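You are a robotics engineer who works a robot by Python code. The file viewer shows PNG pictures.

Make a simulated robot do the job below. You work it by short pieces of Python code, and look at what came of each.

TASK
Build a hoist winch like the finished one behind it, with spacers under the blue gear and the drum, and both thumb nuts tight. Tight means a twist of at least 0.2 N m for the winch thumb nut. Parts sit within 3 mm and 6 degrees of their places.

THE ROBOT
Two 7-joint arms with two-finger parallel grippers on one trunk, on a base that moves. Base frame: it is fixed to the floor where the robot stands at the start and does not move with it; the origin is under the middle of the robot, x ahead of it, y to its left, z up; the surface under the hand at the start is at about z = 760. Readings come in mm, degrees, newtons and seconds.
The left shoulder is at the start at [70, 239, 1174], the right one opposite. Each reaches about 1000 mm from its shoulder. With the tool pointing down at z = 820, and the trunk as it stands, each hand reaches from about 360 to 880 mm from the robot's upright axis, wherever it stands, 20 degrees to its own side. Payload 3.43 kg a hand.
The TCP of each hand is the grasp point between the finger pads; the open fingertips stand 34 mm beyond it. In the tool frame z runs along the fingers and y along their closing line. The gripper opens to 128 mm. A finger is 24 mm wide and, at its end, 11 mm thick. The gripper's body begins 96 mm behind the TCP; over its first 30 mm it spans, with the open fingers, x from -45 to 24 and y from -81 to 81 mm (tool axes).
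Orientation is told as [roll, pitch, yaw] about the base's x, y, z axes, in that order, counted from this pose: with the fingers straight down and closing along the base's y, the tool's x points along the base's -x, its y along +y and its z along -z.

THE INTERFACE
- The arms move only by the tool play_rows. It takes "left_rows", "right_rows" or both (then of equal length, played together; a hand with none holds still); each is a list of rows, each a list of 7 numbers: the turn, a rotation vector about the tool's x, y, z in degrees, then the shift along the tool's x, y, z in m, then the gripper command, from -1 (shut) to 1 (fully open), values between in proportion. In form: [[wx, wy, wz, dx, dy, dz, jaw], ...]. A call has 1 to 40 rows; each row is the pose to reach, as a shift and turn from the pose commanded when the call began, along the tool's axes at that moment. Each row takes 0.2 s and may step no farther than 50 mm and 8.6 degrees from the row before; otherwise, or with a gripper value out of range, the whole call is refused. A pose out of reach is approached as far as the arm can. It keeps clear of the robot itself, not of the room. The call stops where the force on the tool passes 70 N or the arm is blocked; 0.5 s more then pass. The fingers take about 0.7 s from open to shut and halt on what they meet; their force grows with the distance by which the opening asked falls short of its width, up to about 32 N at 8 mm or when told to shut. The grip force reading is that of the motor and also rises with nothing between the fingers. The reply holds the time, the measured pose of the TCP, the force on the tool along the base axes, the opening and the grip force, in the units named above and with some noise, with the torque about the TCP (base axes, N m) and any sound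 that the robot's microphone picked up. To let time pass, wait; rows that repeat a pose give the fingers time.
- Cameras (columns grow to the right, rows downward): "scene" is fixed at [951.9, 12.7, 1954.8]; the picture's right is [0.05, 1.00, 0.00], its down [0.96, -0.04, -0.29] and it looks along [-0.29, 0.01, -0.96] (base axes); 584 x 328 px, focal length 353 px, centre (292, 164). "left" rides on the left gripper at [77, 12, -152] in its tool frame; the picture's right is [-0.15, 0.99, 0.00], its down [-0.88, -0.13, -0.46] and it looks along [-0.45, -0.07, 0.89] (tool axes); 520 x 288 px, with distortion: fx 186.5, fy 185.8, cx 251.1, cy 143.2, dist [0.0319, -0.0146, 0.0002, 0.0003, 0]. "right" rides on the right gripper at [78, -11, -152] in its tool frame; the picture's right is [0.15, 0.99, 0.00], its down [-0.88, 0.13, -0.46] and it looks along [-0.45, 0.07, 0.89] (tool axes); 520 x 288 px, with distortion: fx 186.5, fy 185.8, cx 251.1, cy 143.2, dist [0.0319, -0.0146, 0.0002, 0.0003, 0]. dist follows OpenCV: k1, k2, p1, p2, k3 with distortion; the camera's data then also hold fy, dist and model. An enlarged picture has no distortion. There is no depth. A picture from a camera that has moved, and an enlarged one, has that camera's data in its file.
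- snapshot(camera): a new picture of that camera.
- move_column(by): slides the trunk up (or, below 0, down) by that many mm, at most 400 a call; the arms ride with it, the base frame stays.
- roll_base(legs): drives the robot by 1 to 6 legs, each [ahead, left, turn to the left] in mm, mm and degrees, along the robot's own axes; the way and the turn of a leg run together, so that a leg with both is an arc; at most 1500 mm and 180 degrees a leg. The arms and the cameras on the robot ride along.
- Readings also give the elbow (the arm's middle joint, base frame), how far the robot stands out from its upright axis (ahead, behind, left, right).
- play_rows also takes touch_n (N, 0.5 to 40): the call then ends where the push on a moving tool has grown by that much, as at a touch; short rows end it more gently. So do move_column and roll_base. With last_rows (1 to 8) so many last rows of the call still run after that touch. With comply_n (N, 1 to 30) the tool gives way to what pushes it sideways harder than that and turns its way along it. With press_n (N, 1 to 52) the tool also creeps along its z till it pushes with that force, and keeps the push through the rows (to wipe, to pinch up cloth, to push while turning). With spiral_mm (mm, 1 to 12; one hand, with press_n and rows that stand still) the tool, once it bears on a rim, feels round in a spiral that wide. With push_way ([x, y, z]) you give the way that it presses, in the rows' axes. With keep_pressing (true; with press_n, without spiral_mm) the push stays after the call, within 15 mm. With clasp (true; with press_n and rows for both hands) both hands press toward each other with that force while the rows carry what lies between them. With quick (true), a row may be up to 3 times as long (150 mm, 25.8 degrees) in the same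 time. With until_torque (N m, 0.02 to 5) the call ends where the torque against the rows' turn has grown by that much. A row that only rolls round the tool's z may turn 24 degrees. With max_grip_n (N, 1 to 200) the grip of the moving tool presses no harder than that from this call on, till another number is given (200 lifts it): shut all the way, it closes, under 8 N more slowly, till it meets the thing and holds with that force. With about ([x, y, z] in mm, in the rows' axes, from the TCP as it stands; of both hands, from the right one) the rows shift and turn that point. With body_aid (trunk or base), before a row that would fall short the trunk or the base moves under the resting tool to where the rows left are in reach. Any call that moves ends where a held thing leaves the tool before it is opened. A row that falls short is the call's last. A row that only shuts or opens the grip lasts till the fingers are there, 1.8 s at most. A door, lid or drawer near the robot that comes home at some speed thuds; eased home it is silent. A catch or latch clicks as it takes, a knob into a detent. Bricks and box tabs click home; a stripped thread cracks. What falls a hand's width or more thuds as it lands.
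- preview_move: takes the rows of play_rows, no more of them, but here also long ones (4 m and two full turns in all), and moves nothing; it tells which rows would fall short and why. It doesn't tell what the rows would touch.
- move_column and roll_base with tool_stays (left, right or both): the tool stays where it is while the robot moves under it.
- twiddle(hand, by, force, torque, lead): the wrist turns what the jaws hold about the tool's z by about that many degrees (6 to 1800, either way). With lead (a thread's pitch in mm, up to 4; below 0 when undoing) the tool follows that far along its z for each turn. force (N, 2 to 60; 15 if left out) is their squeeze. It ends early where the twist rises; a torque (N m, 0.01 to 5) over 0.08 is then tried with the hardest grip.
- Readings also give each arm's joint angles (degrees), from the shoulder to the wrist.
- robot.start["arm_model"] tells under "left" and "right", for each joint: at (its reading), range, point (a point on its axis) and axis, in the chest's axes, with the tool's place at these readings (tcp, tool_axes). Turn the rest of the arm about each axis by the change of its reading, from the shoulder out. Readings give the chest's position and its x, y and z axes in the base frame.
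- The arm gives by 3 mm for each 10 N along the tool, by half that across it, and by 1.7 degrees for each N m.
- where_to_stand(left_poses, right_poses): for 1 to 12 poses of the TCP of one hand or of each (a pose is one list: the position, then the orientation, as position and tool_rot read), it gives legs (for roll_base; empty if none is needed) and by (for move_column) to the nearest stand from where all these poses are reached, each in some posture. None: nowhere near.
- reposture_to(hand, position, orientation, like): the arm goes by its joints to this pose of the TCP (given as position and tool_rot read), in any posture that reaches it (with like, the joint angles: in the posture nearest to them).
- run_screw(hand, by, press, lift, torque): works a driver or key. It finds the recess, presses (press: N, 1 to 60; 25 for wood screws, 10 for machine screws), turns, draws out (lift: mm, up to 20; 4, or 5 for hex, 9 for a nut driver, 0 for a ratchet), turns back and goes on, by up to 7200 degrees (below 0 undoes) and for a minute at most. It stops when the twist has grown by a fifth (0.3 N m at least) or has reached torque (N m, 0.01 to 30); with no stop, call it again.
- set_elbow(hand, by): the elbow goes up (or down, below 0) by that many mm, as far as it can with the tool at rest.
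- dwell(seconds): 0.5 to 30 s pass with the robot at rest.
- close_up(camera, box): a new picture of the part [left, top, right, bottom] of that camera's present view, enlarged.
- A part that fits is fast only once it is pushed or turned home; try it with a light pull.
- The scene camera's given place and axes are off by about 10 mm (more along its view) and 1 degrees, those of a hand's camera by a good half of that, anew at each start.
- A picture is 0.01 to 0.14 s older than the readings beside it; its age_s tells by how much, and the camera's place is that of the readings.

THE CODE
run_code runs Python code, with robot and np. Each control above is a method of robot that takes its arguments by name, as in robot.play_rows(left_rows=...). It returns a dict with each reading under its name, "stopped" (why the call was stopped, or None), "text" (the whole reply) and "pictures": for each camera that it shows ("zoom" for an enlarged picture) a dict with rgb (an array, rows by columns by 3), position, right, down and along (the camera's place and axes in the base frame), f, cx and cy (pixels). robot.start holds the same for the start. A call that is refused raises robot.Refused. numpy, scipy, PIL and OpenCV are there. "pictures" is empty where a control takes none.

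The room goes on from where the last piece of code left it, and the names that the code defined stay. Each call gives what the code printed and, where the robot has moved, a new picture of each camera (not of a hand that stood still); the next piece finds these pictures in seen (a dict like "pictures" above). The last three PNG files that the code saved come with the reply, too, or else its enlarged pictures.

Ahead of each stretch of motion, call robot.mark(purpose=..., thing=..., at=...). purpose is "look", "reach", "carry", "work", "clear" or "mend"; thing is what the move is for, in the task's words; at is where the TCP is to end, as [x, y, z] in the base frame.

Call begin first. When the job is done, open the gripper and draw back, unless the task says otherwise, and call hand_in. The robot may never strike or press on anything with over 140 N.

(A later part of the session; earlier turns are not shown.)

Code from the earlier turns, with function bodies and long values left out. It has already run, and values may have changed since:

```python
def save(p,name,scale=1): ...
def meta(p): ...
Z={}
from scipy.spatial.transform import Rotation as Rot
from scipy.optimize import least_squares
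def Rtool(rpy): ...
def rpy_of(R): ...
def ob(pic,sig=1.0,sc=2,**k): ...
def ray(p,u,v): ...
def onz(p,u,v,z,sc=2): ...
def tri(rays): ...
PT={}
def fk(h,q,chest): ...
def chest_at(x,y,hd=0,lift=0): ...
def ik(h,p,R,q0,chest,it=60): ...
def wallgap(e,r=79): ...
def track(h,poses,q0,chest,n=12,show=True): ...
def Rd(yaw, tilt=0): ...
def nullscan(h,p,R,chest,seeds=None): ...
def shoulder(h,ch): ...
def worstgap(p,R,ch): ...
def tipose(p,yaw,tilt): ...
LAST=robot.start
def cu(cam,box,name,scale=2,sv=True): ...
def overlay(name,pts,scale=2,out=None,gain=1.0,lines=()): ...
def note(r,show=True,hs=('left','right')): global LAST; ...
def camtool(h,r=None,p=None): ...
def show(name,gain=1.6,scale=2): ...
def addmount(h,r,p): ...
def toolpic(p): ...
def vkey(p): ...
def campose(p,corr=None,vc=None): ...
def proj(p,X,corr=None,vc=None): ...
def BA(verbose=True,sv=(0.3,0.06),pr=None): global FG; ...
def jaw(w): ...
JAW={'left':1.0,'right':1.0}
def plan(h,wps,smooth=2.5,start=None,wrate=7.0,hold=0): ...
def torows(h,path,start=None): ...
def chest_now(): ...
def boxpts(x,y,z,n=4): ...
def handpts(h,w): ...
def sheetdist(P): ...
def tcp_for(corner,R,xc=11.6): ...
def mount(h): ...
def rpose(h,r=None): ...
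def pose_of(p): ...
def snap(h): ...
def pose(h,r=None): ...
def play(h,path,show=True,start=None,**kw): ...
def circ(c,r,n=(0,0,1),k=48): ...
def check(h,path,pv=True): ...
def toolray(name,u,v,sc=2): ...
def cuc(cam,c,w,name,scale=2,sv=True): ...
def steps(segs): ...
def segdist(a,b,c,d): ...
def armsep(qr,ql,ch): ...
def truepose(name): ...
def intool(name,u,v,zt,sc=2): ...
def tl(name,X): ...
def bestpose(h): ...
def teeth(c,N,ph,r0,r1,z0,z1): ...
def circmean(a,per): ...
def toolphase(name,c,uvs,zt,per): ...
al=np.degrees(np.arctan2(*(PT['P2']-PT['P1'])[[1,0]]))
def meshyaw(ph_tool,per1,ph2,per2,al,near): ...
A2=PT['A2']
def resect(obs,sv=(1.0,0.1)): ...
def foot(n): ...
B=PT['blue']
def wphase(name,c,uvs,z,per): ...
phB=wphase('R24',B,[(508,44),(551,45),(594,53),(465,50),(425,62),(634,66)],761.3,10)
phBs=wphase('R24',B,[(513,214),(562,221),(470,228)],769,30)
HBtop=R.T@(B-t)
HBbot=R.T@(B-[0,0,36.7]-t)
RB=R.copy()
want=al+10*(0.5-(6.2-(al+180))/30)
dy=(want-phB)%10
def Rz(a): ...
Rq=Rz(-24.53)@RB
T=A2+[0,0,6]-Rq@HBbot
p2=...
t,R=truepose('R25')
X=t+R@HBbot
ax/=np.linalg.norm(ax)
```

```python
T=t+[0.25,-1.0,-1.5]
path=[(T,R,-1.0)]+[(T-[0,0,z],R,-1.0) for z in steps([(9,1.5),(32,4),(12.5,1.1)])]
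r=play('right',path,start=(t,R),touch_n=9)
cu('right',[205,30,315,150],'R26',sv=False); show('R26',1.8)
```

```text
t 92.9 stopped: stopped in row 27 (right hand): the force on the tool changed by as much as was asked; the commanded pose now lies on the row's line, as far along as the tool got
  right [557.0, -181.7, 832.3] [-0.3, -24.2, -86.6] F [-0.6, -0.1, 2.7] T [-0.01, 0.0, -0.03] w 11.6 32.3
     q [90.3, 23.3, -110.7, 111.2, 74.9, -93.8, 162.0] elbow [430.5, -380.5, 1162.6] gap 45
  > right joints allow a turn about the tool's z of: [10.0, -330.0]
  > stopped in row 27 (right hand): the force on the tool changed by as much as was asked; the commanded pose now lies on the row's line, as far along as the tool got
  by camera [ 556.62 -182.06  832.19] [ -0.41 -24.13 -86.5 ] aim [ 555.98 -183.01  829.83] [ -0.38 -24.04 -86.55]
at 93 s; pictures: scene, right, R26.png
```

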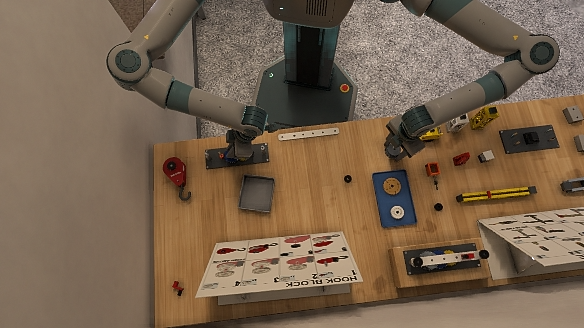

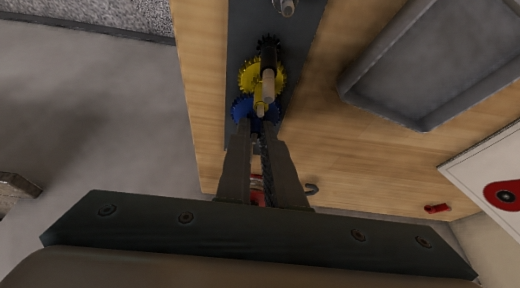

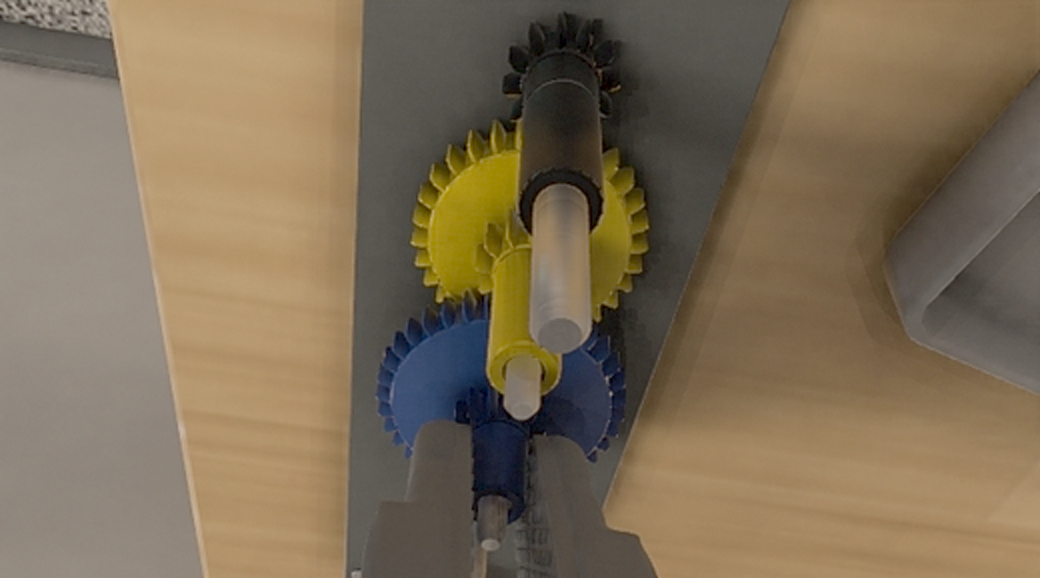

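```python
t,R=bestpose('right'); ch=chest_now()
W=np.array([815,-330,1010.]); Rw=Rd(-25,5)
rel=[(t+[0,0,0.5],R,jaw(19)),(t+[0,0,1.5],R,jaw(24))]; j0=JAW['right']; JAW['right']=jaw(24)
path=rel+plan('right',[(t+[0,0,62],R,26,22),((710,-200,945),Rd(-70,20),32,42),(W,Rw,36,38)],start=(t+[0,0,1.5],R))
JAW['right']=j0
check('right',path); print([worstgap(p,R_,ch)[0] for p,R_,j in path])
q=np.array(LAST['right_joint angles'])
for p,R_,j in path: q,e=ik('right',p,R_,q,ch)
P1=PT['P1']
for n,p,R_ in [('A1',(558,-227,890),Rd(-87)),('P1',(561,-271,890),Rd(-60))]:
    ql=track('left',[(n,p,R_)],LAST['left_joint angles'],ch); print(armsep(q,ql,ch))
```

```text
18 rows {'wall': 63.05, 'sheet': 156.66, 'lowz': 910.05, 'elb': 42.52, 'worst': 33.0, 'err': 0.0} [ 97.  15. -96.  37.  95. -89.  31.] [ 459. -327. 1224.]
every row is in reach
[36, 36, 36, 35, 33, 33, 36, 42, 51, 55, 54, 49, 48, 50, 59, 74, 89, 98]
A1         [ 82. -11. -87.  72.  81. -92.  10.] elbow [ 568.  111. 1118.] gap 529 err 0.0
142.9366259562135
P1         [ 82. -18. -85.  60.  79. -92.  32.] elbow [ 539.   66. 1118.] gap 486 err 0.0
117.28465900445724
at 93 s; pictures: scene
```

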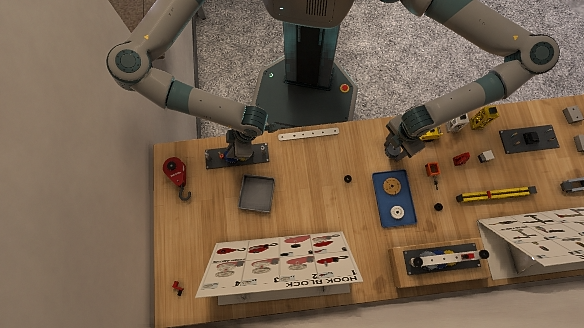

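```python
W=np.array([790,-325,1125.]); Rw=Rd(-25,5)
JAW['right']=jaw(24)
path=rel+plan('right',[(t+[0,0,62],R,26,22),((700,-200,975),Rd(-70,20),32,42),(W,Rw,36,40)],start=(t+[0,0,1.5],R))
check('right',path,pv=False); gaps=[worstgap(p,R_,ch)[0] for p,R_,j in path]; print(gaps)
q=np.array(LAST['right_joint angles'])
for p,R_,j in path: q,e=ik('right',p,R_,q,ch)
ql=track('left',[('P1',(561,-271,890),Rd(-60))],LAST['left_joint angles'],ch); sep=armsep(q,ql,ch); print(sep)
if None not in gaps and min(gaps)>20 and sep>170:
    robot.mark(purpose='clear',thing='blue gear',at=W.tolist())
    r=play('right',path,start=(t,R))
    cuc('scene',(237,155),50,'S27',sv=False); show('S27',1.8)
```

```text
18 rows {'wall': 69.55, 'sheet': 224.33, 'lowz': 910.05, 'elb': 42.08, 'worst': 33.0, 'err': 0.0} [106.  17. -94.  40.  97. -98.  33.] [ 442. -334. 1286.]
[36, 36, 36, 35, 33, 33, 35, 40, 47, 50, 48, 43, 41, 44, 53, 68, 83, 91]
P1         [ 82. -18. -85.  60.  79. -92.  32.] elbow [ 539.   66. 1118.] gap 486 err 0.0
191.70715673729134
t 98.1 stopped: None
  right [788.4, -326.1, 1126.1] [0.3, -5.2, -25.3] F [-0.7, 0.0, 0.0] T [0.01, -0.02, -0.01] w 35.1 0.2
     q [105.7, 18.8, -92.6, 43.7, 95.7, -97.8, 35.3] elbow [435.7, -347.6, 1288.7] gap 78
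  > right joints allow a turn about the tool's z of: [140.0, -200.0]
  by camera [ 789.73 -327.84 1125.67] [  0.08  -5.26 -25.25] aim [ 790. -325. 1125.] [  0.  -5. -25.]
at 98 s; pictures: scene, right, S27.png
```

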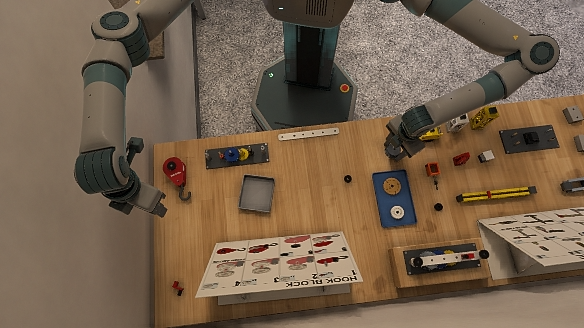

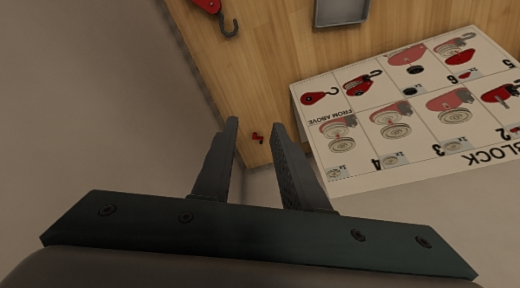

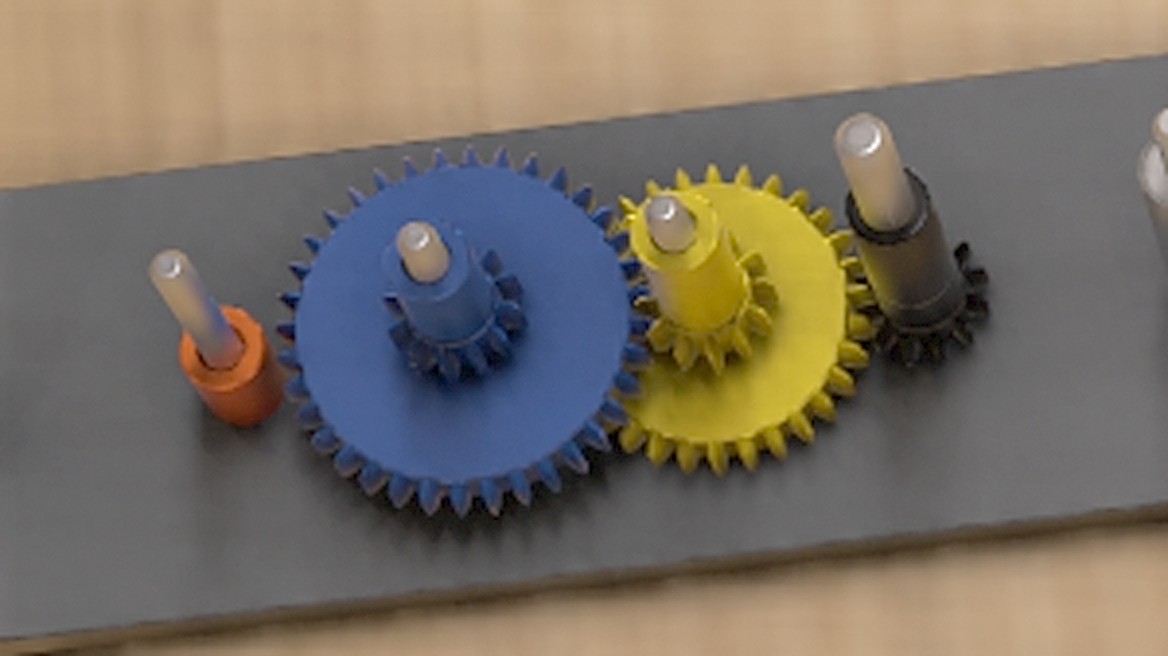

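```python
A1=PT['A1']; A2=PT['A2']
ph2=wphase('S27',A2,[(450,381),(484,370),(419,373),(525,326)],787,30); print(ph2)
HD=intool('L22',520,405,7.7); print(HD)
phD=toolphase('L22',HD,[(518,120),(555,122),(481,124),(592,131),(446,134),(628,147)],33.9,10)
yw=meshyaw(phD,10,21.1,30,al,-85); print(phD,yw)
Rp=Rd(yw); hb=np.array([HD[0],HD[1],34.7]); T=np.array([A1[0],A1[1],839.0])-Rp@hb
t,R=bestpose('left')
path=plan('left',[(t+[0,0,25],R,None,16),(t+[5,-60,100],Rd(-65),None,38),(T+[40,60,22],Rp,None,46),(T+[0,0,12],Rp,None,25),(T,Rp,None,7)],start=(t,R),hold=1)
check('left',path); print([np.round(p) for p,_,_ in path[-10:]])
```

```text
ang [20.85 21.5  24.08 17.01] rad [10.31  9.42 10.67  9.9 ]
20.90443009266313
[ 0.17 -0.07  7.7 ]
  ang [7.73 7.4  7.97 7.37 8.34 7.8 ] rad [28.68 28.78 28.62 28.81 28.55 28.83]
7.767964434626878 -89.46521821356582
23 rows {'wall': 215.23, 'sheet': 260.23, 'lowz': 894.85, 'elb': 528.23, 'worst': 1000000000.0, 'err': 0.0} [ 81. -10. -89.  72.  81. -90.   8.] [ 569.  111. 1114.]
every row is in reach
[array([594., -74., 896.]), array([ 596., -119.,  896.]), array([ 593., -157.,  895.]), array([ 585., -186.,  892.]), array([ 572., -206.,  889.]), array([ 563., -220.,  885.]), array([ 559., -227.,  879.]), array([ 558., -227.,  875.]), array([ 558., -227.,  874.]), array([ 558., -227.,  874.])]
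at 98 s; pictures: scene
```

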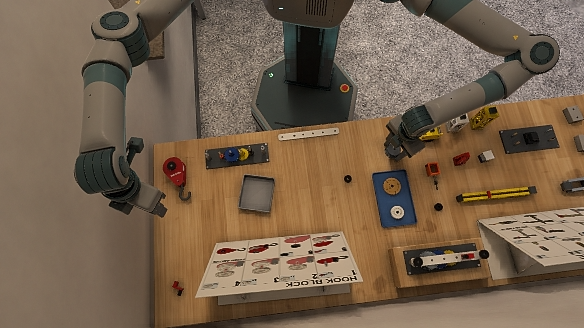

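```python
T=np.array([A1[0],A1[1],830.0])-Rp@hb
path=plan('left',[(t+[0,0,25],R,None,16),(t+[5,-60,100],Rd(-65),None,38),(T+[40,60,31],Rp,None,46),(T+[0,0,20],Rp,None,25),(T,Rp,None,8)],start=(t,R),hold=1)
robot.mark(purpose='carry',thing='drum',at=[float(T[0]),float(T[1]),821.0])
r=play('left',path,start=(t,R))
cu('left',[185,0,315,150],'L28',sv=False); overlay('L28',[PT[k] for k in ['pt','A3','A2','P1','s1','s4']],gain=1.7)
cu('left',[205,40,285,110],'L28b',sv=False); overlay('L28b',[PT[k] for k in ['pt','A3','A2']],gain=1.7)
```

```text
t 103.8 stopped: None
  left [556.2, -227.6, 863.7] [0.0, 0.0, -89.5] F [0.0, 0.7, 0.9] T [-0.01, 0.02, -0.01] w 55.8 31.6
     q [80.3, -10.1, -88.9, 73.2, 79.8, -89.9, 8.6] elbow [568.1, 112.9, 1109.7] 
  > left joints allow a turn about the tool's z of: [180.0, -170.0]
  by camera [ 555.72 -226.99  861.61] [ -0.09   0.08 -89.52] aim [ 558.27 -227.31  864.7 ] [  0.     0.   -89.47]
at 104 s; pictures: scene, left, L28.png, L28b.png
```

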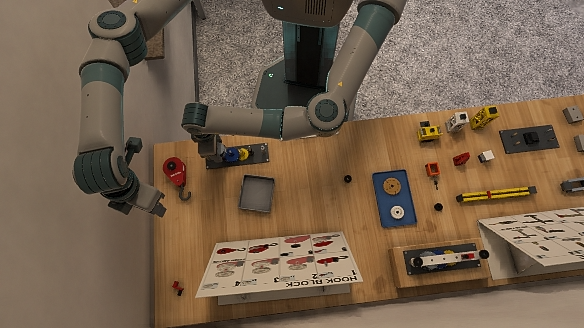

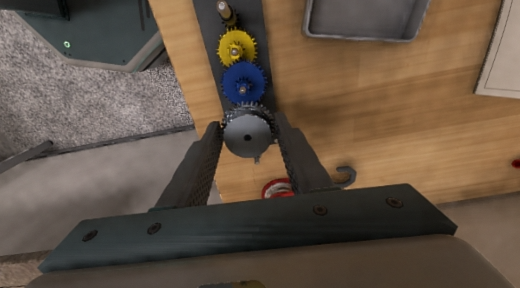

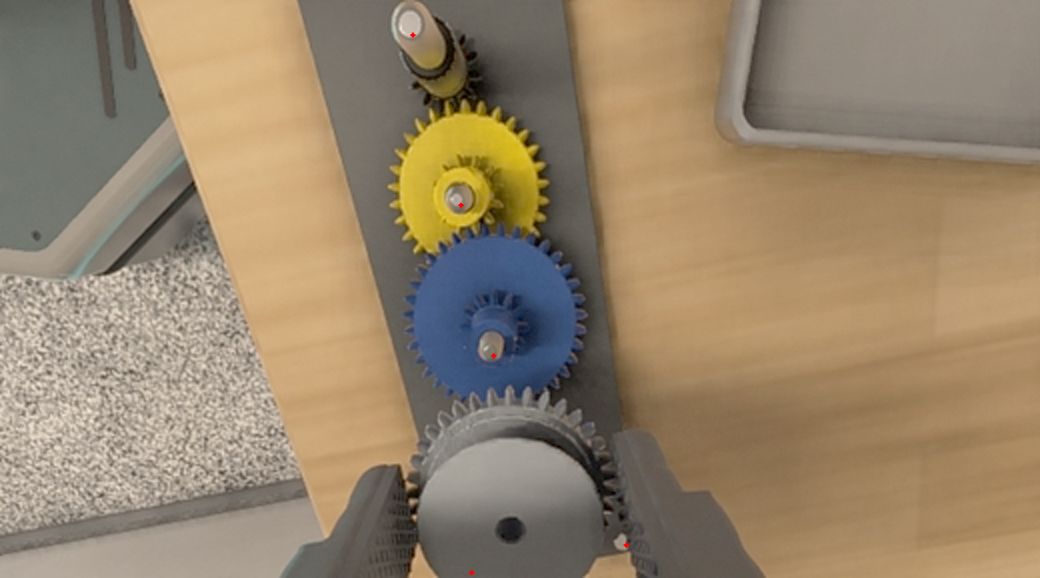

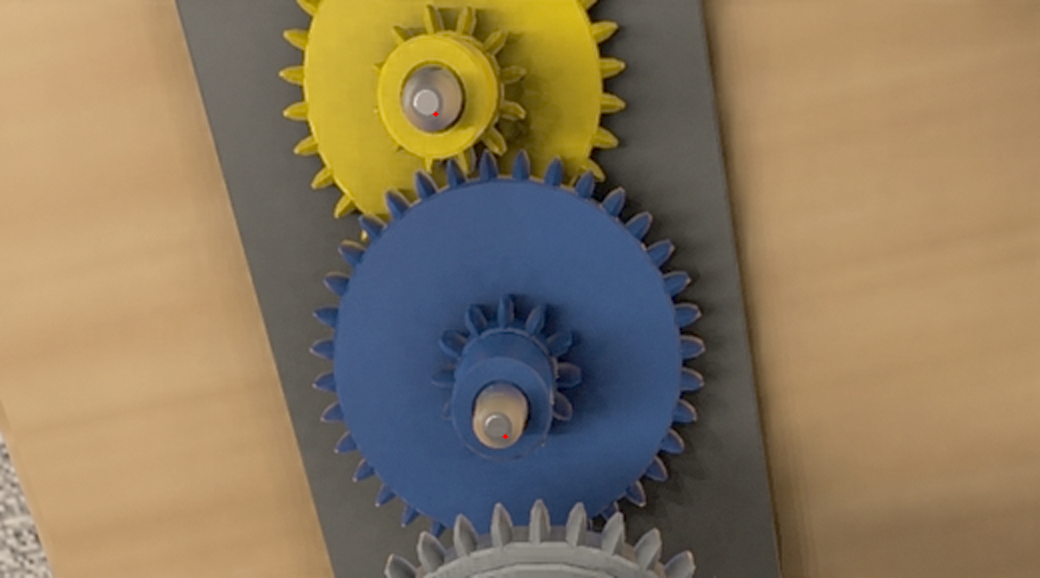

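```python
cu('left',[235,145,285,175],'L28c',sv=False); 
resect([('L28b',PT['A3'],426,101,1.5),('L28b',PT['A2'],497,426,1.5),('L28',PT['s4'],622,541,2),('L28',PT['pt'],409,22,4)])
overlay('L28c',[PT['P1']],gain=1.5)
t,R=truepose('L28'); print(t,rpy_of(R),t+R@hb-A1,intool('L28',510,529,7.7))
print(wphase('L28b',A2,[(506,294),(543,304),(471,305),(574,337),(582,374),(441,338)],787,30))
```

```text
resect [ 0.83  0.98  0.59 -0.05  0.06 -0.01] max res 1.4930916538346395
[ 556.54 -228.4   861.6 ] [ -0.04   0.02 -89.48] [-1.75 -1.08  3.16] [ 0.27 -0.11  7.7 ]
  ang [21.01 21.05 20.54 16.78 18.89 26.89] rad [10.14 10.31  9.86 10.62 10.83  9.97]
20.66773160126061
at 104 s; pictures: L28c.png
```

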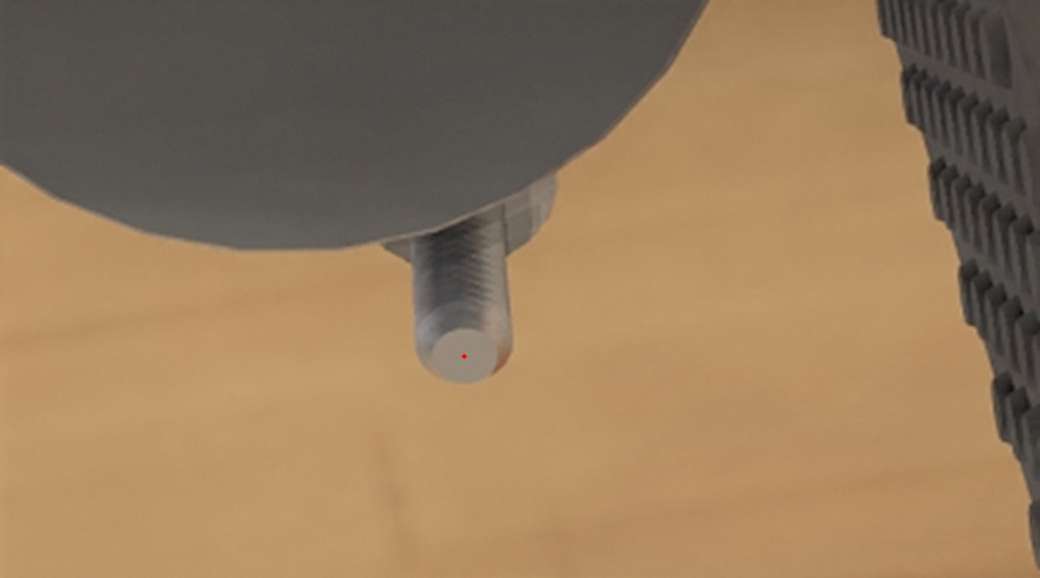

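```python
T=t+[1.4,0.85,-0.5]
path=[(T,R,JAW['left'])]+[(T-[0,0,z],R,JAW['left']) for z in steps([(7.5,1.5),(24,4),(12,1.1)])]
r=play('left',path,start=(t,R),touch_n=9)
cu('left',[195,55,305,170],'L29',sv=False); show('L29',1.6)
```

```text
t 108.7 stopped: None
  left [558.4, -227.5, 821.5] [-0.1, -0.1, -89.5] F [-1.7, -2.4, 3.7] T [-0.04, -0.01, -0.01] w 55.8 32.3
     q [76.8, -10.2, -90.8, 71.2, 77.0, -87.2, 7.3] elbow [562.4, 112.1, 1083.1] 
  > left joints allow a turn about the tool's z of: [180.0, -170.0]
  by camera [ 558.33 -227.46  821.89] [ -0.05  -0.06 -89.5 ] aim [ 557.94 -227.55  817.6 ] [ -0.04   0.02 -89.48]
at 109 s; pictures: scene, left, L29.png
```

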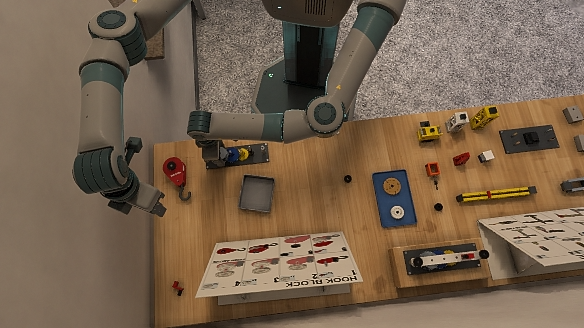

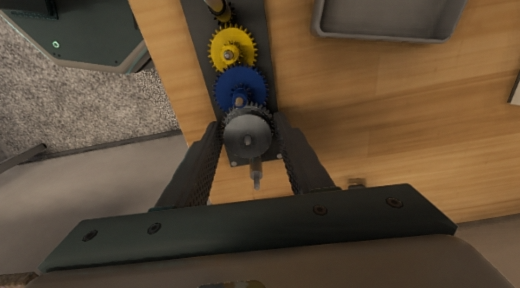

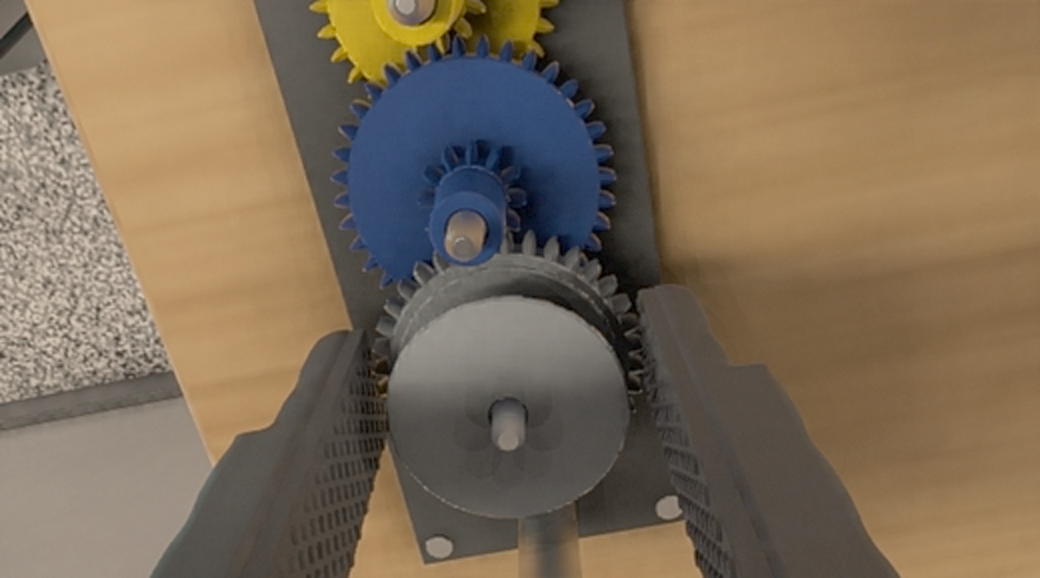

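```python
t,R=bestpose('left'); b1,b6=PT['b1'],PT['b6']; C=(b1+b6)/2; ab=np.degrees(np.arctan2(*(b6-b1)[[1,0]])); print(C,ab)
Rg=Rd(ab); G=np.array([C[0],C[1],802.0])
rel=[(t+[-0.2,-0.3,0.5],R,jaw(63)),(t+[-0.2,-0.3,1.5],R,jaw(68))]; JAW['left']=jaw(68)
p1=rel+plan('left',[(t+[0,0,72],R,68,22),(t*0.67+G*0.33+[0,0,100],Rd(-148),60,40),(t*0.33+G*0.67+[0,0,92],Rd(-207),52,40),([G[0],G[1],850],Rg,46,40),(G+[0,0,8],Rg,44,18),(G,Rg,42,7)],start=(t+[-0.2,-0.3,1.5],R),hold=1,wrate=8.2)
check('left',p1); print([np.round(p) for p,_,_ in p1[:34:2]])
```

```text
[488.82  84.02 767.78] 93.61809726616812
34 rows {'wall': 214.97, 'sheet': 262.07, 'lowz': 898.0, 'elb': 527.87, 'worst': 1000000000.0, 'err': 0.0} [  78.   29. -102.  129.   70.  -83. -149.] [ 613.  394. 1091.]
every row is in reach
[array([ 558., -228.,  822.]), array([ 558., -228.,  828.]), array([ 558., -228.,  861.]), array([ 556., -218.,  893.]), array([ 550., -192.,  901.]), array([ 544., -163.,  907.]), array([ 538., -135.,  913.]), array([ 531., -106.,  913.]), array([525., -77., 909.]), array([518., -48., 905.]), array([512., -19., 899.]), array([506.,   9., 887.]), array([499.,  37., 873.]), array([493.,  65., 859.]), array([489.,  83., 837.]), array([489.,  84., 809.]), array([489.,  84., 802.])]
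at 109 s; pictures: scene
```

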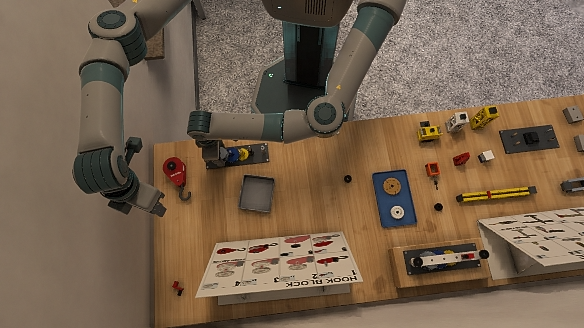

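```python
robot.mark(purpose='reach',thing='top bar',at=[float(G[0]),float(G[1]),795.5])
r=play('left',p1,start=(t,R))
cu('left',[170,20,330,200],'L30',sv=False); overlay('L30',[PT['b%d'%i] for i in range(1,7)],gain=1.2)
cuc('scene',(237,155),70,'S30',sv=False); show('S30',1.6)
```

```text
t 117.5 stopped: None
  left [488.7, 86.7, 800.2] [0.0, 0.0, 93.5] F [-0.2, -0.4, 0.4] T [-0.02, -0.03, 0.01] w 43.0 0.1
     q [78.6, 28.7, -102.3, 129.7, 70.4, -83.1, -148.2] elbow [613.6, 394.8, 1089.6] 
  > left joints allow a turn about the tool's z of: [30.0, -330.0]
  by camera [489.21  85.96 799.74] [ 0.04 -0.03 93.38] aim [488.82  84.02 802.  ] [ 0.    0.   93.62]
at 117 s; pictures: scene, left, L30.png, S30.png
```

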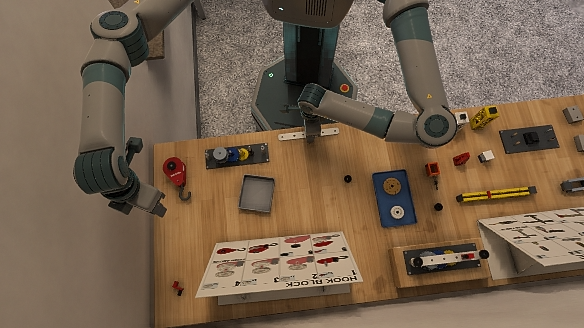

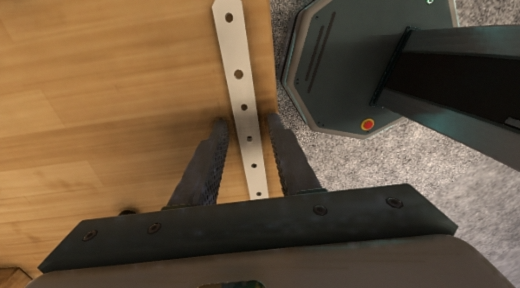

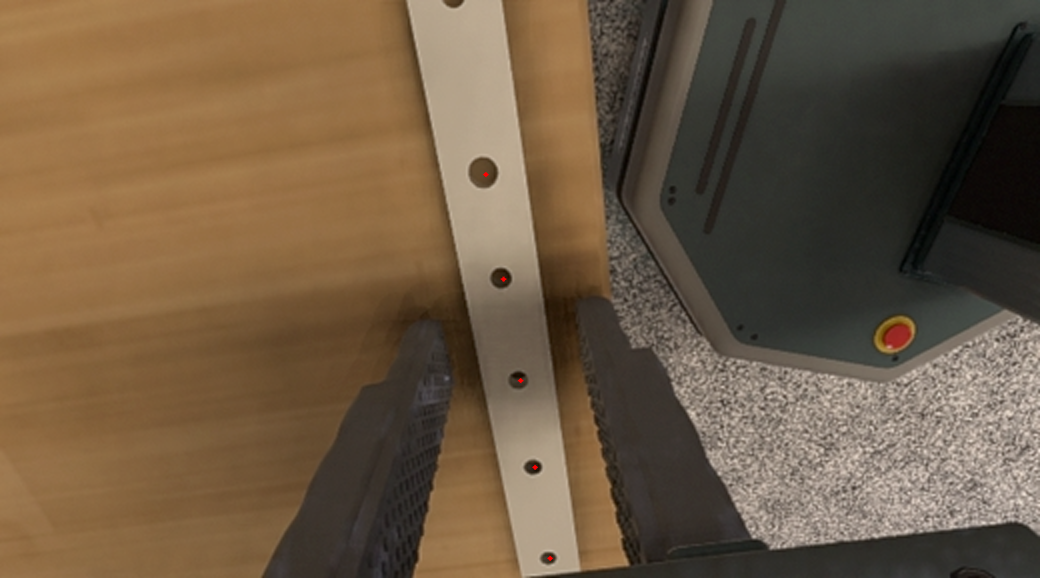

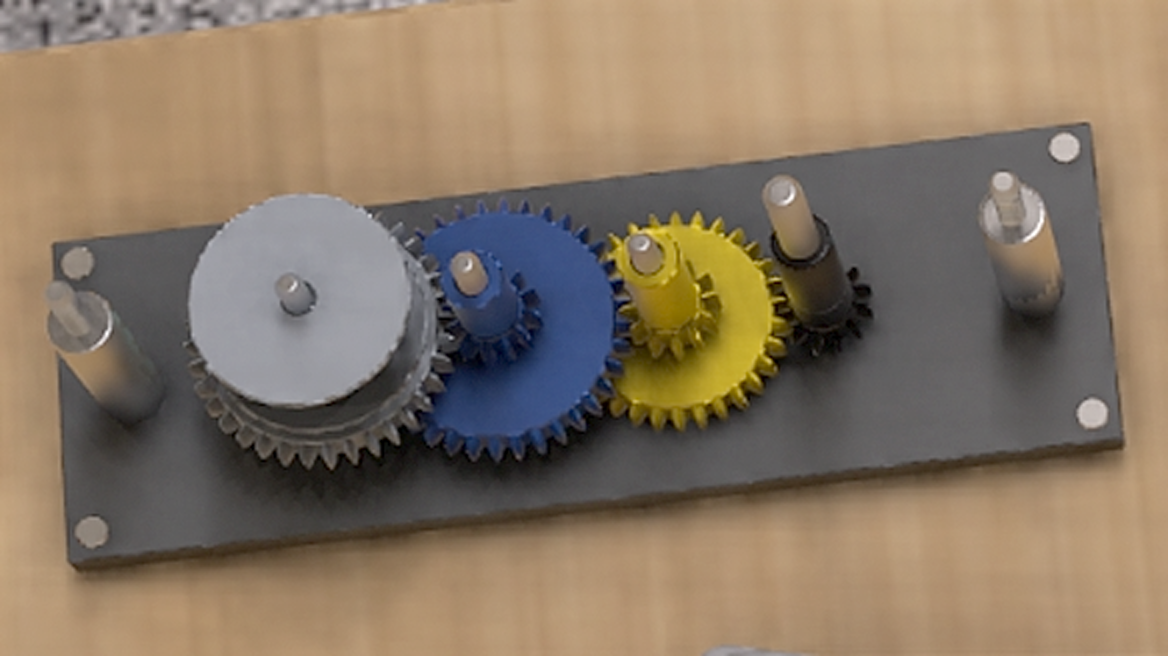

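```python
ob('L30',b2=(483,172),b3=(501,278),b4=(518,380),b5=(533,467),b6=(548,558))
resect([('L30',PT[k],u,v,1) for k,(u,v) in dict(b2=(483,172),b3=(501,278),b4=(518,380),b5=(533,467),b6=(548,558)).items()])
t,R=truepose('L30'); print(t,rpy_of(R),R.T@(C-t))
q=R.T@(C-t); G2=t+R@[0,q[1]*0.8,0]; G2[2]=795.8; Rg=Rd(ab-0.05)
r=play('left',[((t+G2)/2,Rg,jaw(38)),(G2,Rg,jaw(34)),(G2,Rg,jaw(30)),(G2,Rg,jaw(8)),(G2,Rg,jaw(8))],start=(t,R))
cu('left',[180,0,300,100],'L31a',sv=False); show('L31a',1.0)
cu('left',[200,95,300,205],'L31b',sv=False); show('L31b',1.2)
```

```text
resect [ 0.72  0.27  0.77 -0.01  0.03 -0.01] max res 0.679426344090821
[488.45  86.64 799.18] [ 0.06 -0.04 93.4 ] [ 2.67 -0.25 31.4 ]
t 118.9 stopped: None
  left [490.7, 84.1, 797.1] [0.1, -0.1, 93.9] F [-0.6, 0.1, 2.1] T [0.01, 0.05, -0.01] w 23.6 31.6
     q [78.3, 28.6, -102.4, 129.1, 70.4, -82.9, -148.2] elbow [612.4, 396.1, 1089.0] 
  > left joints allow a turn about the tool's z of: [30.0, -330.0]
  by camera [490.19  85.9  797.62] [ 0.08 -0.1  93.88] aim [488.65  86.66 795.8 ] [ 0.    0.   93.57]
at 119 s; pictures: scene, left, L31a.png, L31b.png
```

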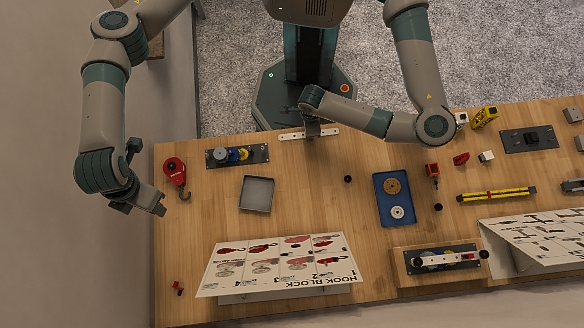

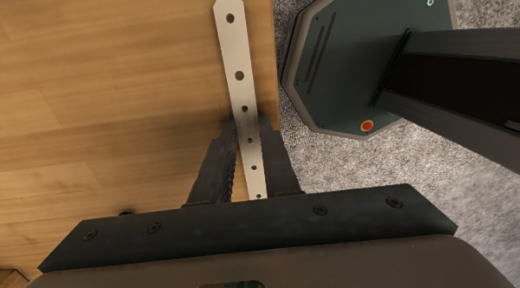

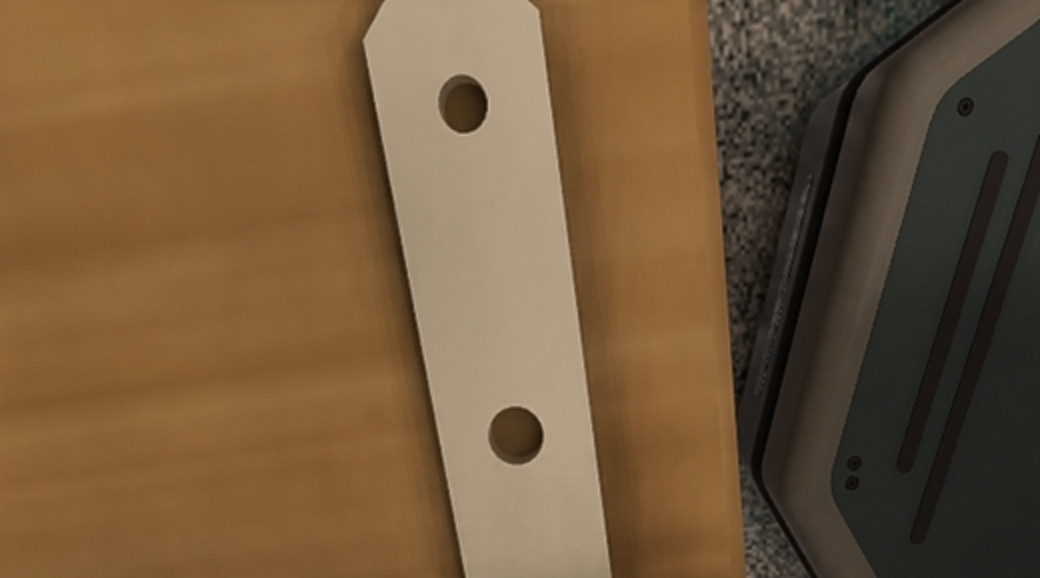

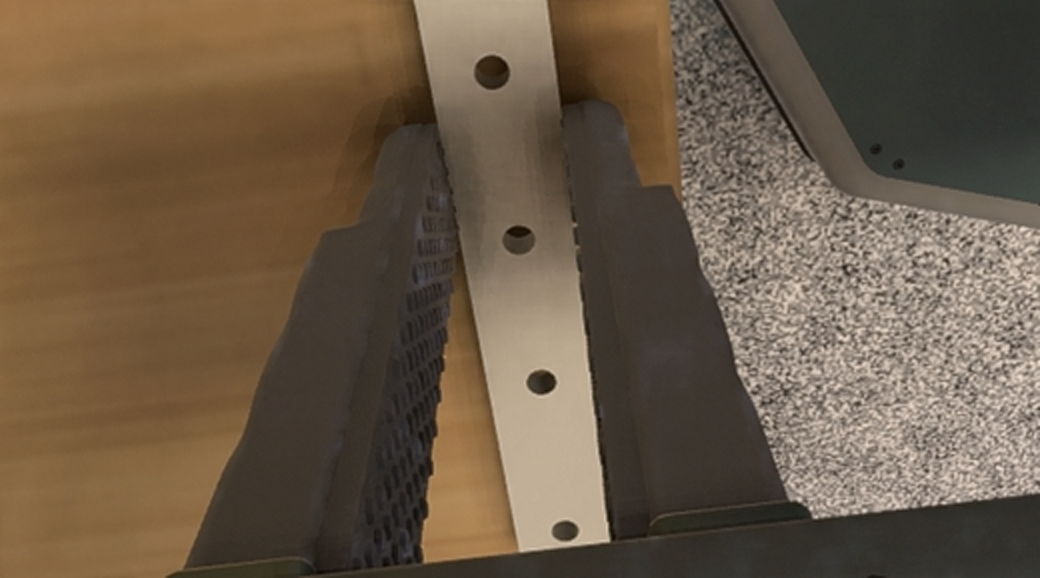

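```python
sb=np.array([np.linalg.norm(PT['b%d'%i]-PT['b1']) for i in range(1,7)]); print(sb)
P1,P2=PT['P1'],PT['P2']; print([np.linalg.norm((PT[k]-P2)[:2]) for k in ['A4','A3','A2','A1','P1']])
def fitbar(obs):
    def pts(x):
        d=np.array([-np.cos(x[3])*np.cos(x[4]),np.sin(x[3])*np.cos(x[4]),np.sin(x[4])]); return x[:3]+np.outer(sb-sb[-1]/2,d),d
    def res(x):
        P,_=pts(x); return np.concatenate([proj(toolpic(Z[k]),P[i])-[u/2,v/2] for k,i,u,v in obs])
    s=least_squares(res,[0,0,30,0,0]); print('fit',s.x[:3],np.degrees(s.x[3:]),np.abs(s.fun).max()); return pts(s.x)
BH,BD=fitbar([('L31a',0,463,104),('L31a',1,516,435),('L31b',2,492,72),('L31b',3,519,240),('L31b',4,541,382),('L31b',5,565,530)])
def barpose(BH,BD,ztop):
    d=(P1-P2)*[1,1,0]; d/=np.linalg.norm(d)
    zt=np.array([0,0,1.]); zt=zt-BD*(zt@BD); zt/=np.linalg.norm(zt)
    Mt=np.array([BD,np.cross(zt,BD),zt]).T; zw=np.array([0,0,-1.]); Mw=np.array([d,np.cross(zw,d),zw]).T
    R=Mw@Mt.T; c=(P1+P2)/2; c[2]=ztop
    return c-R@((BH[0]+BH[5])/2),R
T,Rp=barpose(BH,BD,843+5+7.6); print(T,rpy_of(Rp))
t,R=bestpose('left'); y0=93.8
path=plan('left',[(t+[0,0,25],R,None,14),(t+[15,-15,110],Rd(y0+20),None,30),(t*0.55+T*0.45+[15,0,85],Rd(y0+90),None,40),(T+[0,0,28],Rd(y0+170),None,40),(T+[0,0,14],Rp,None,20),(T,Rp,None,7)],start=(t,R),hold=1,wrate=8.0)
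check('left',path); print([(np.round(p),round(rpy_of(R_)[2])) for p,R_,_ in path[::2]])
```

```text
[  0.    44.16  75.66 111.58 147.64 192.28]
[np.float64(44.12129428462935), np.float64(75.48287006211393), np.float64(111.44247543731515), np.float64(147.45368588755323), np.float64(191.83152646665738)]
fit [ 1.63  0.08 29.03] [-0.27  0.03] 0.40935555146910474
[ 555.19 -177.31  884.63] [ -0.    -0.03 -86.16]
30 rows {'wall': 264.63, 'sheet': 294.71, 'lowz': 896.29, 'elb': 574.57, 'worst': 1000000000.0, 'err': 0.0} [ 84.  -3. -90.  84.  84. -89.  16.] [ 594.  159. 1129.]
every row is in reach
[(array([490.,  85., 800.]), 94), (array([492.,  83., 827.]), 96), (array([500.,  75., 879.]), 107), (array([509.,  58., 909.]), 122), (array([516.,  34., 912.]), 138), (array([522.,  11., 916.]), 154), (array([529., -13., 919.]), 170), (array([535., -38., 921.]), -174), (array([539., -66., 920.]), -158), (array([543., -95., 918.]), -142), (array([ 548., -124.,  916.]), -126), (array([ 552., -153.,  914.]), -110), (array([ 555., -174.,  907.]), -94), (array([ 555., -177.,  892.]), -86), (array([ 555., -177.,  885.]), -86)]
at 119 s; pictures: scene
```

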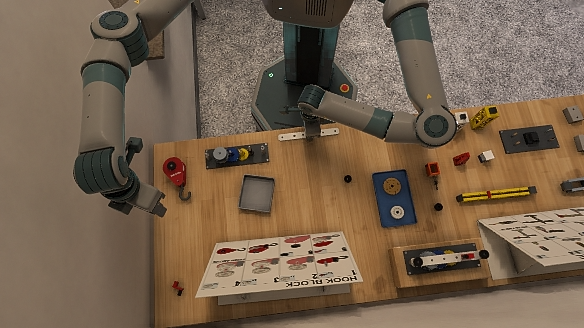

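```python
robot.mark(purpose='carry',thing='top bar',at=[float(T[0]),float(T[1]),852.0])
r=play('left',path,start=(t,R))
cu('left',[180,0,300,100],'L32a',sv=False); overlay('L32a',[PT[k] for k in ['s2','s3','P2','pt']],gain=1.3)
cu('left',[200,95,300,205],'L32b',sv=False); overlay('L32b',[PT[k] for k in ['s1','s4','A1','A2','A3']],gain=1.3)
cu('scene',[195,135,285,180],'S32',sv=False); show('S32',1.3)
```

```text
t 125.5 stopped: None
  left [552.2, -177.6, 883.5] [0.3, -0.2, -86.3] F [-0.3, 0.2, -0.5] T [0.02, -0.01, 0.02] w 23.6 31.7
     q [82.3, -2.8, -89.1, 85.6, 81.7, -90.4, 17.0] elbow [594.9, 159.7, 1122.2] 
  > left joints allow a turn about the tool's z of: [180.0, -160.0]
  by camera [ 553.27 -177.89  884.03] [  0.15  -0.26 -86.3 ] aim [ 555.19 -177.31  884.63] [ -0.    -0.03 -86.16]
at 126 s; pictures: scene, left, L32a.png, L32b.png, S32.png
```

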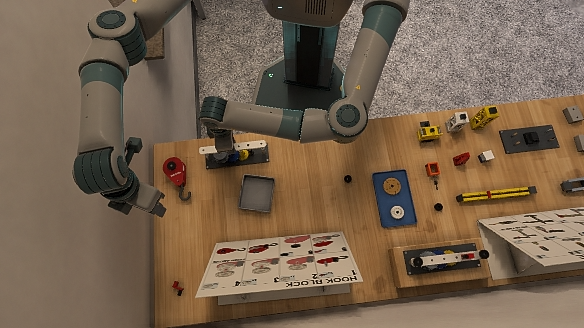

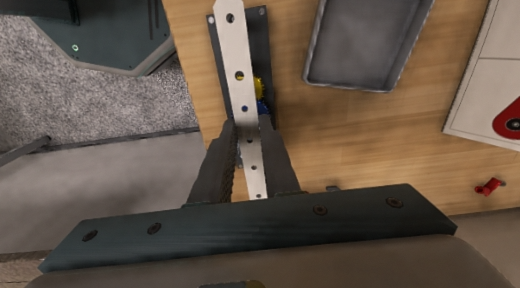

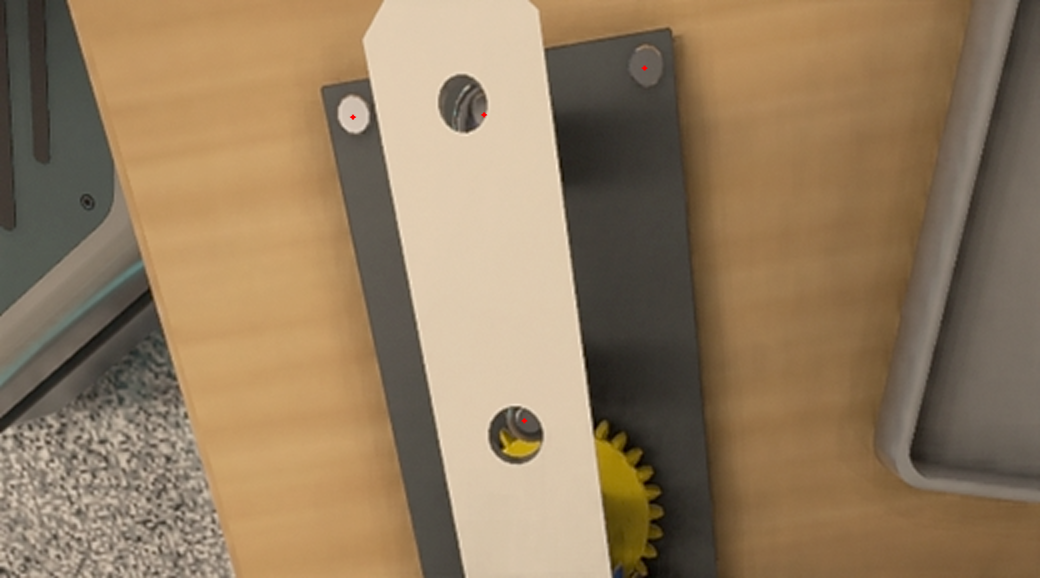

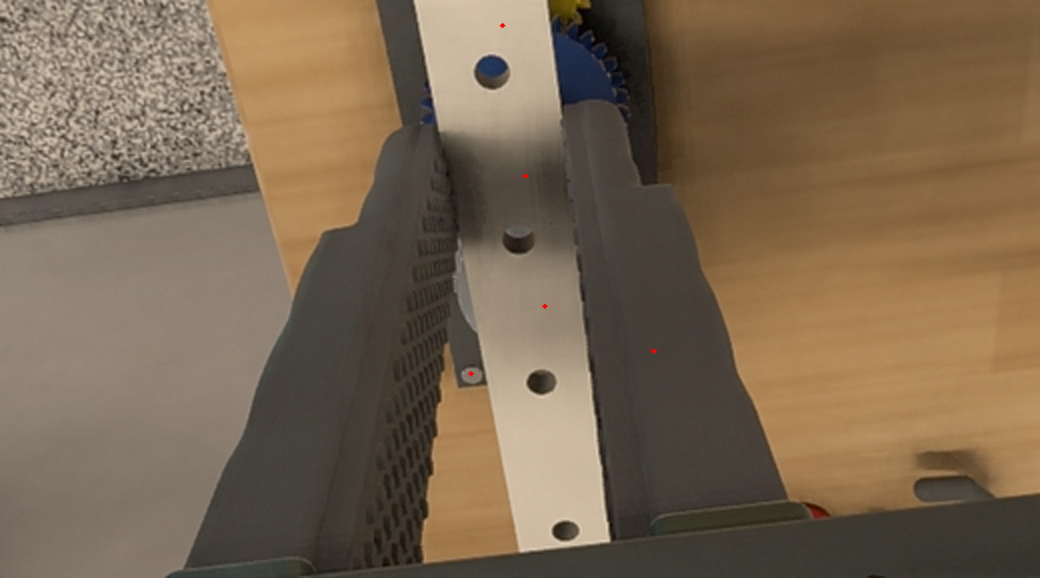

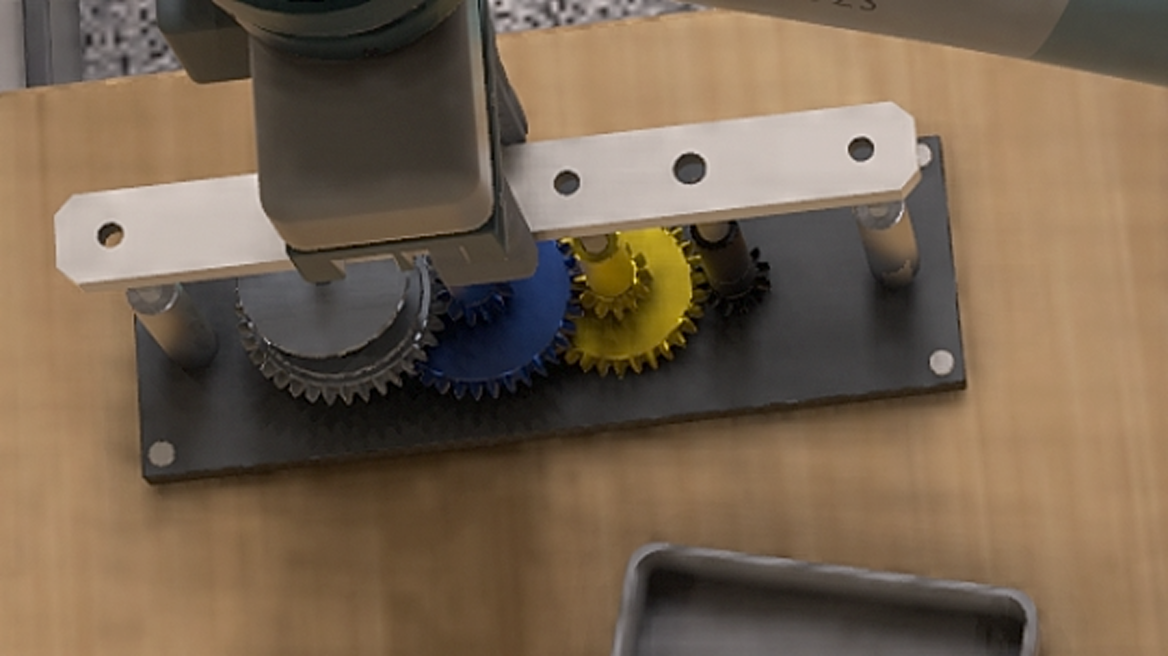

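```python
resect([('L32a',PT['s2'],353,114,1),('L32a',PT['s3'],646,65,1),('L32b',PT['s1'],472,375,1)])
t,R=truepose('L32a'); print(t,rpy_of(R))
tg=['P2','A4','A3','A2','A1','P1']
for i,k in enumerate(tg): print(k,t+R@BH[i]-PT[k])
for i,k,uv,(pic,u,v) in [(0,'P2',(861,148),('L32a',463,104)),(1,'A4',(689,168),('L32a',516,435)),(2,'A3',(567,182),('L32b',492,72)),(5,'P1',(110,235),('L32b',565,530))]:
    z=(t+R@BH[i])[2]; print(k,'scene',onz('S32',*uv,z)-PT[k],'tri',tri([ray(Z['S32'],uv[0]/2,uv[1]/2),ray(Z[pic],u/2,v/2)])-PT[k])
print(proj(Z['S32'],[PT['s3'],PT['s4']])*2)
```

```text
resect [-0.21 -0.09  1.14  0.01 -0.01  0.  ] max res 0.4286072426337739
[ 553.01 -178.29  882.96] [  0.14  -0.25 -86.3 ]
P2 [-1.87 -0.85 18.73]
A4 [-2.06 -0.9  70.04]
A3 [-2.05 -1.03 29.98]
A2 [-2.14 -1.01 30.18]
A1 [-2.06 -1.04 30.39]
P1 [-2.32 -1.32 19.3 ]
P2 scene [-2.39 -0.9  18.73] tri [-1.87 -0.9  19.93]
A4 scene [-2.45 -0.99 70.04] tri [-1.98 -0.72 71.3 ]
A3 scene [-2.41 -0.93 29.98] tri [-2.02 -0.73 30.99]
P1 scene [-2.37 -1.45 19.3 ] tri [-2.39 -1.48 19.02]
[[941.85 361.55]
 [161.7  453.42]]
at 126 s; pictures: none, as the robot has not moved
```

```python
T0,Rp=barpose(BH,BD,853.7); print(T0-t)
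T=t+[1.6,0.55,T0[2]-t[2]]
path=[(T-[0,0,z],Rp,JAW['left']) for z in [0.5,1.5]+[1.5+z for z in steps([(8,1.35)])]]+[]
path+=[path[-1]]
r=play('left',path,start=(t,R),touch_n=5)
cu('left',[180,0,300,100],'L33a',sv=False); overlay('L33a',[PT[k] for k in ['s2','s3','P2','pt']],gain=1.3)
cu('left',[200,95,300,205],'L33b',sv=False); overlay('L33b',[PT[k] for k in ['s1','s4','A1','A2','A3']],gain=1.3)
cu('scene',[195,135,285,180],'S33',sv=False); show('S33',1.3)
```

```text
[ 2.18  0.97 -0.23]
t 127.5 stopped: None
  left [555.6, -178.0, 874.8] [0.2, 0.3, -86.3] F [0.9, 0.0, -0.7] T [0.02, -0.01, -0.01] w 23.6 31.6
     q [81.7, -3.1, -89.7, 84.7, 81.3, -90.3, 16.5] elbow [592.6, 159.8, 1117.8] 
  > left joints allow a turn about the tool's z of: [180.0, -160.0]
  by camera [ 554.51 -176.3   874.87] [  0.17   0.3  -86.33] aim [ 554.61 -177.74  873.23] [ -0.    -0.03 -86.16]
at 128 s; pictures: scene, left, L33a.png, L33b.png, S33.png
```

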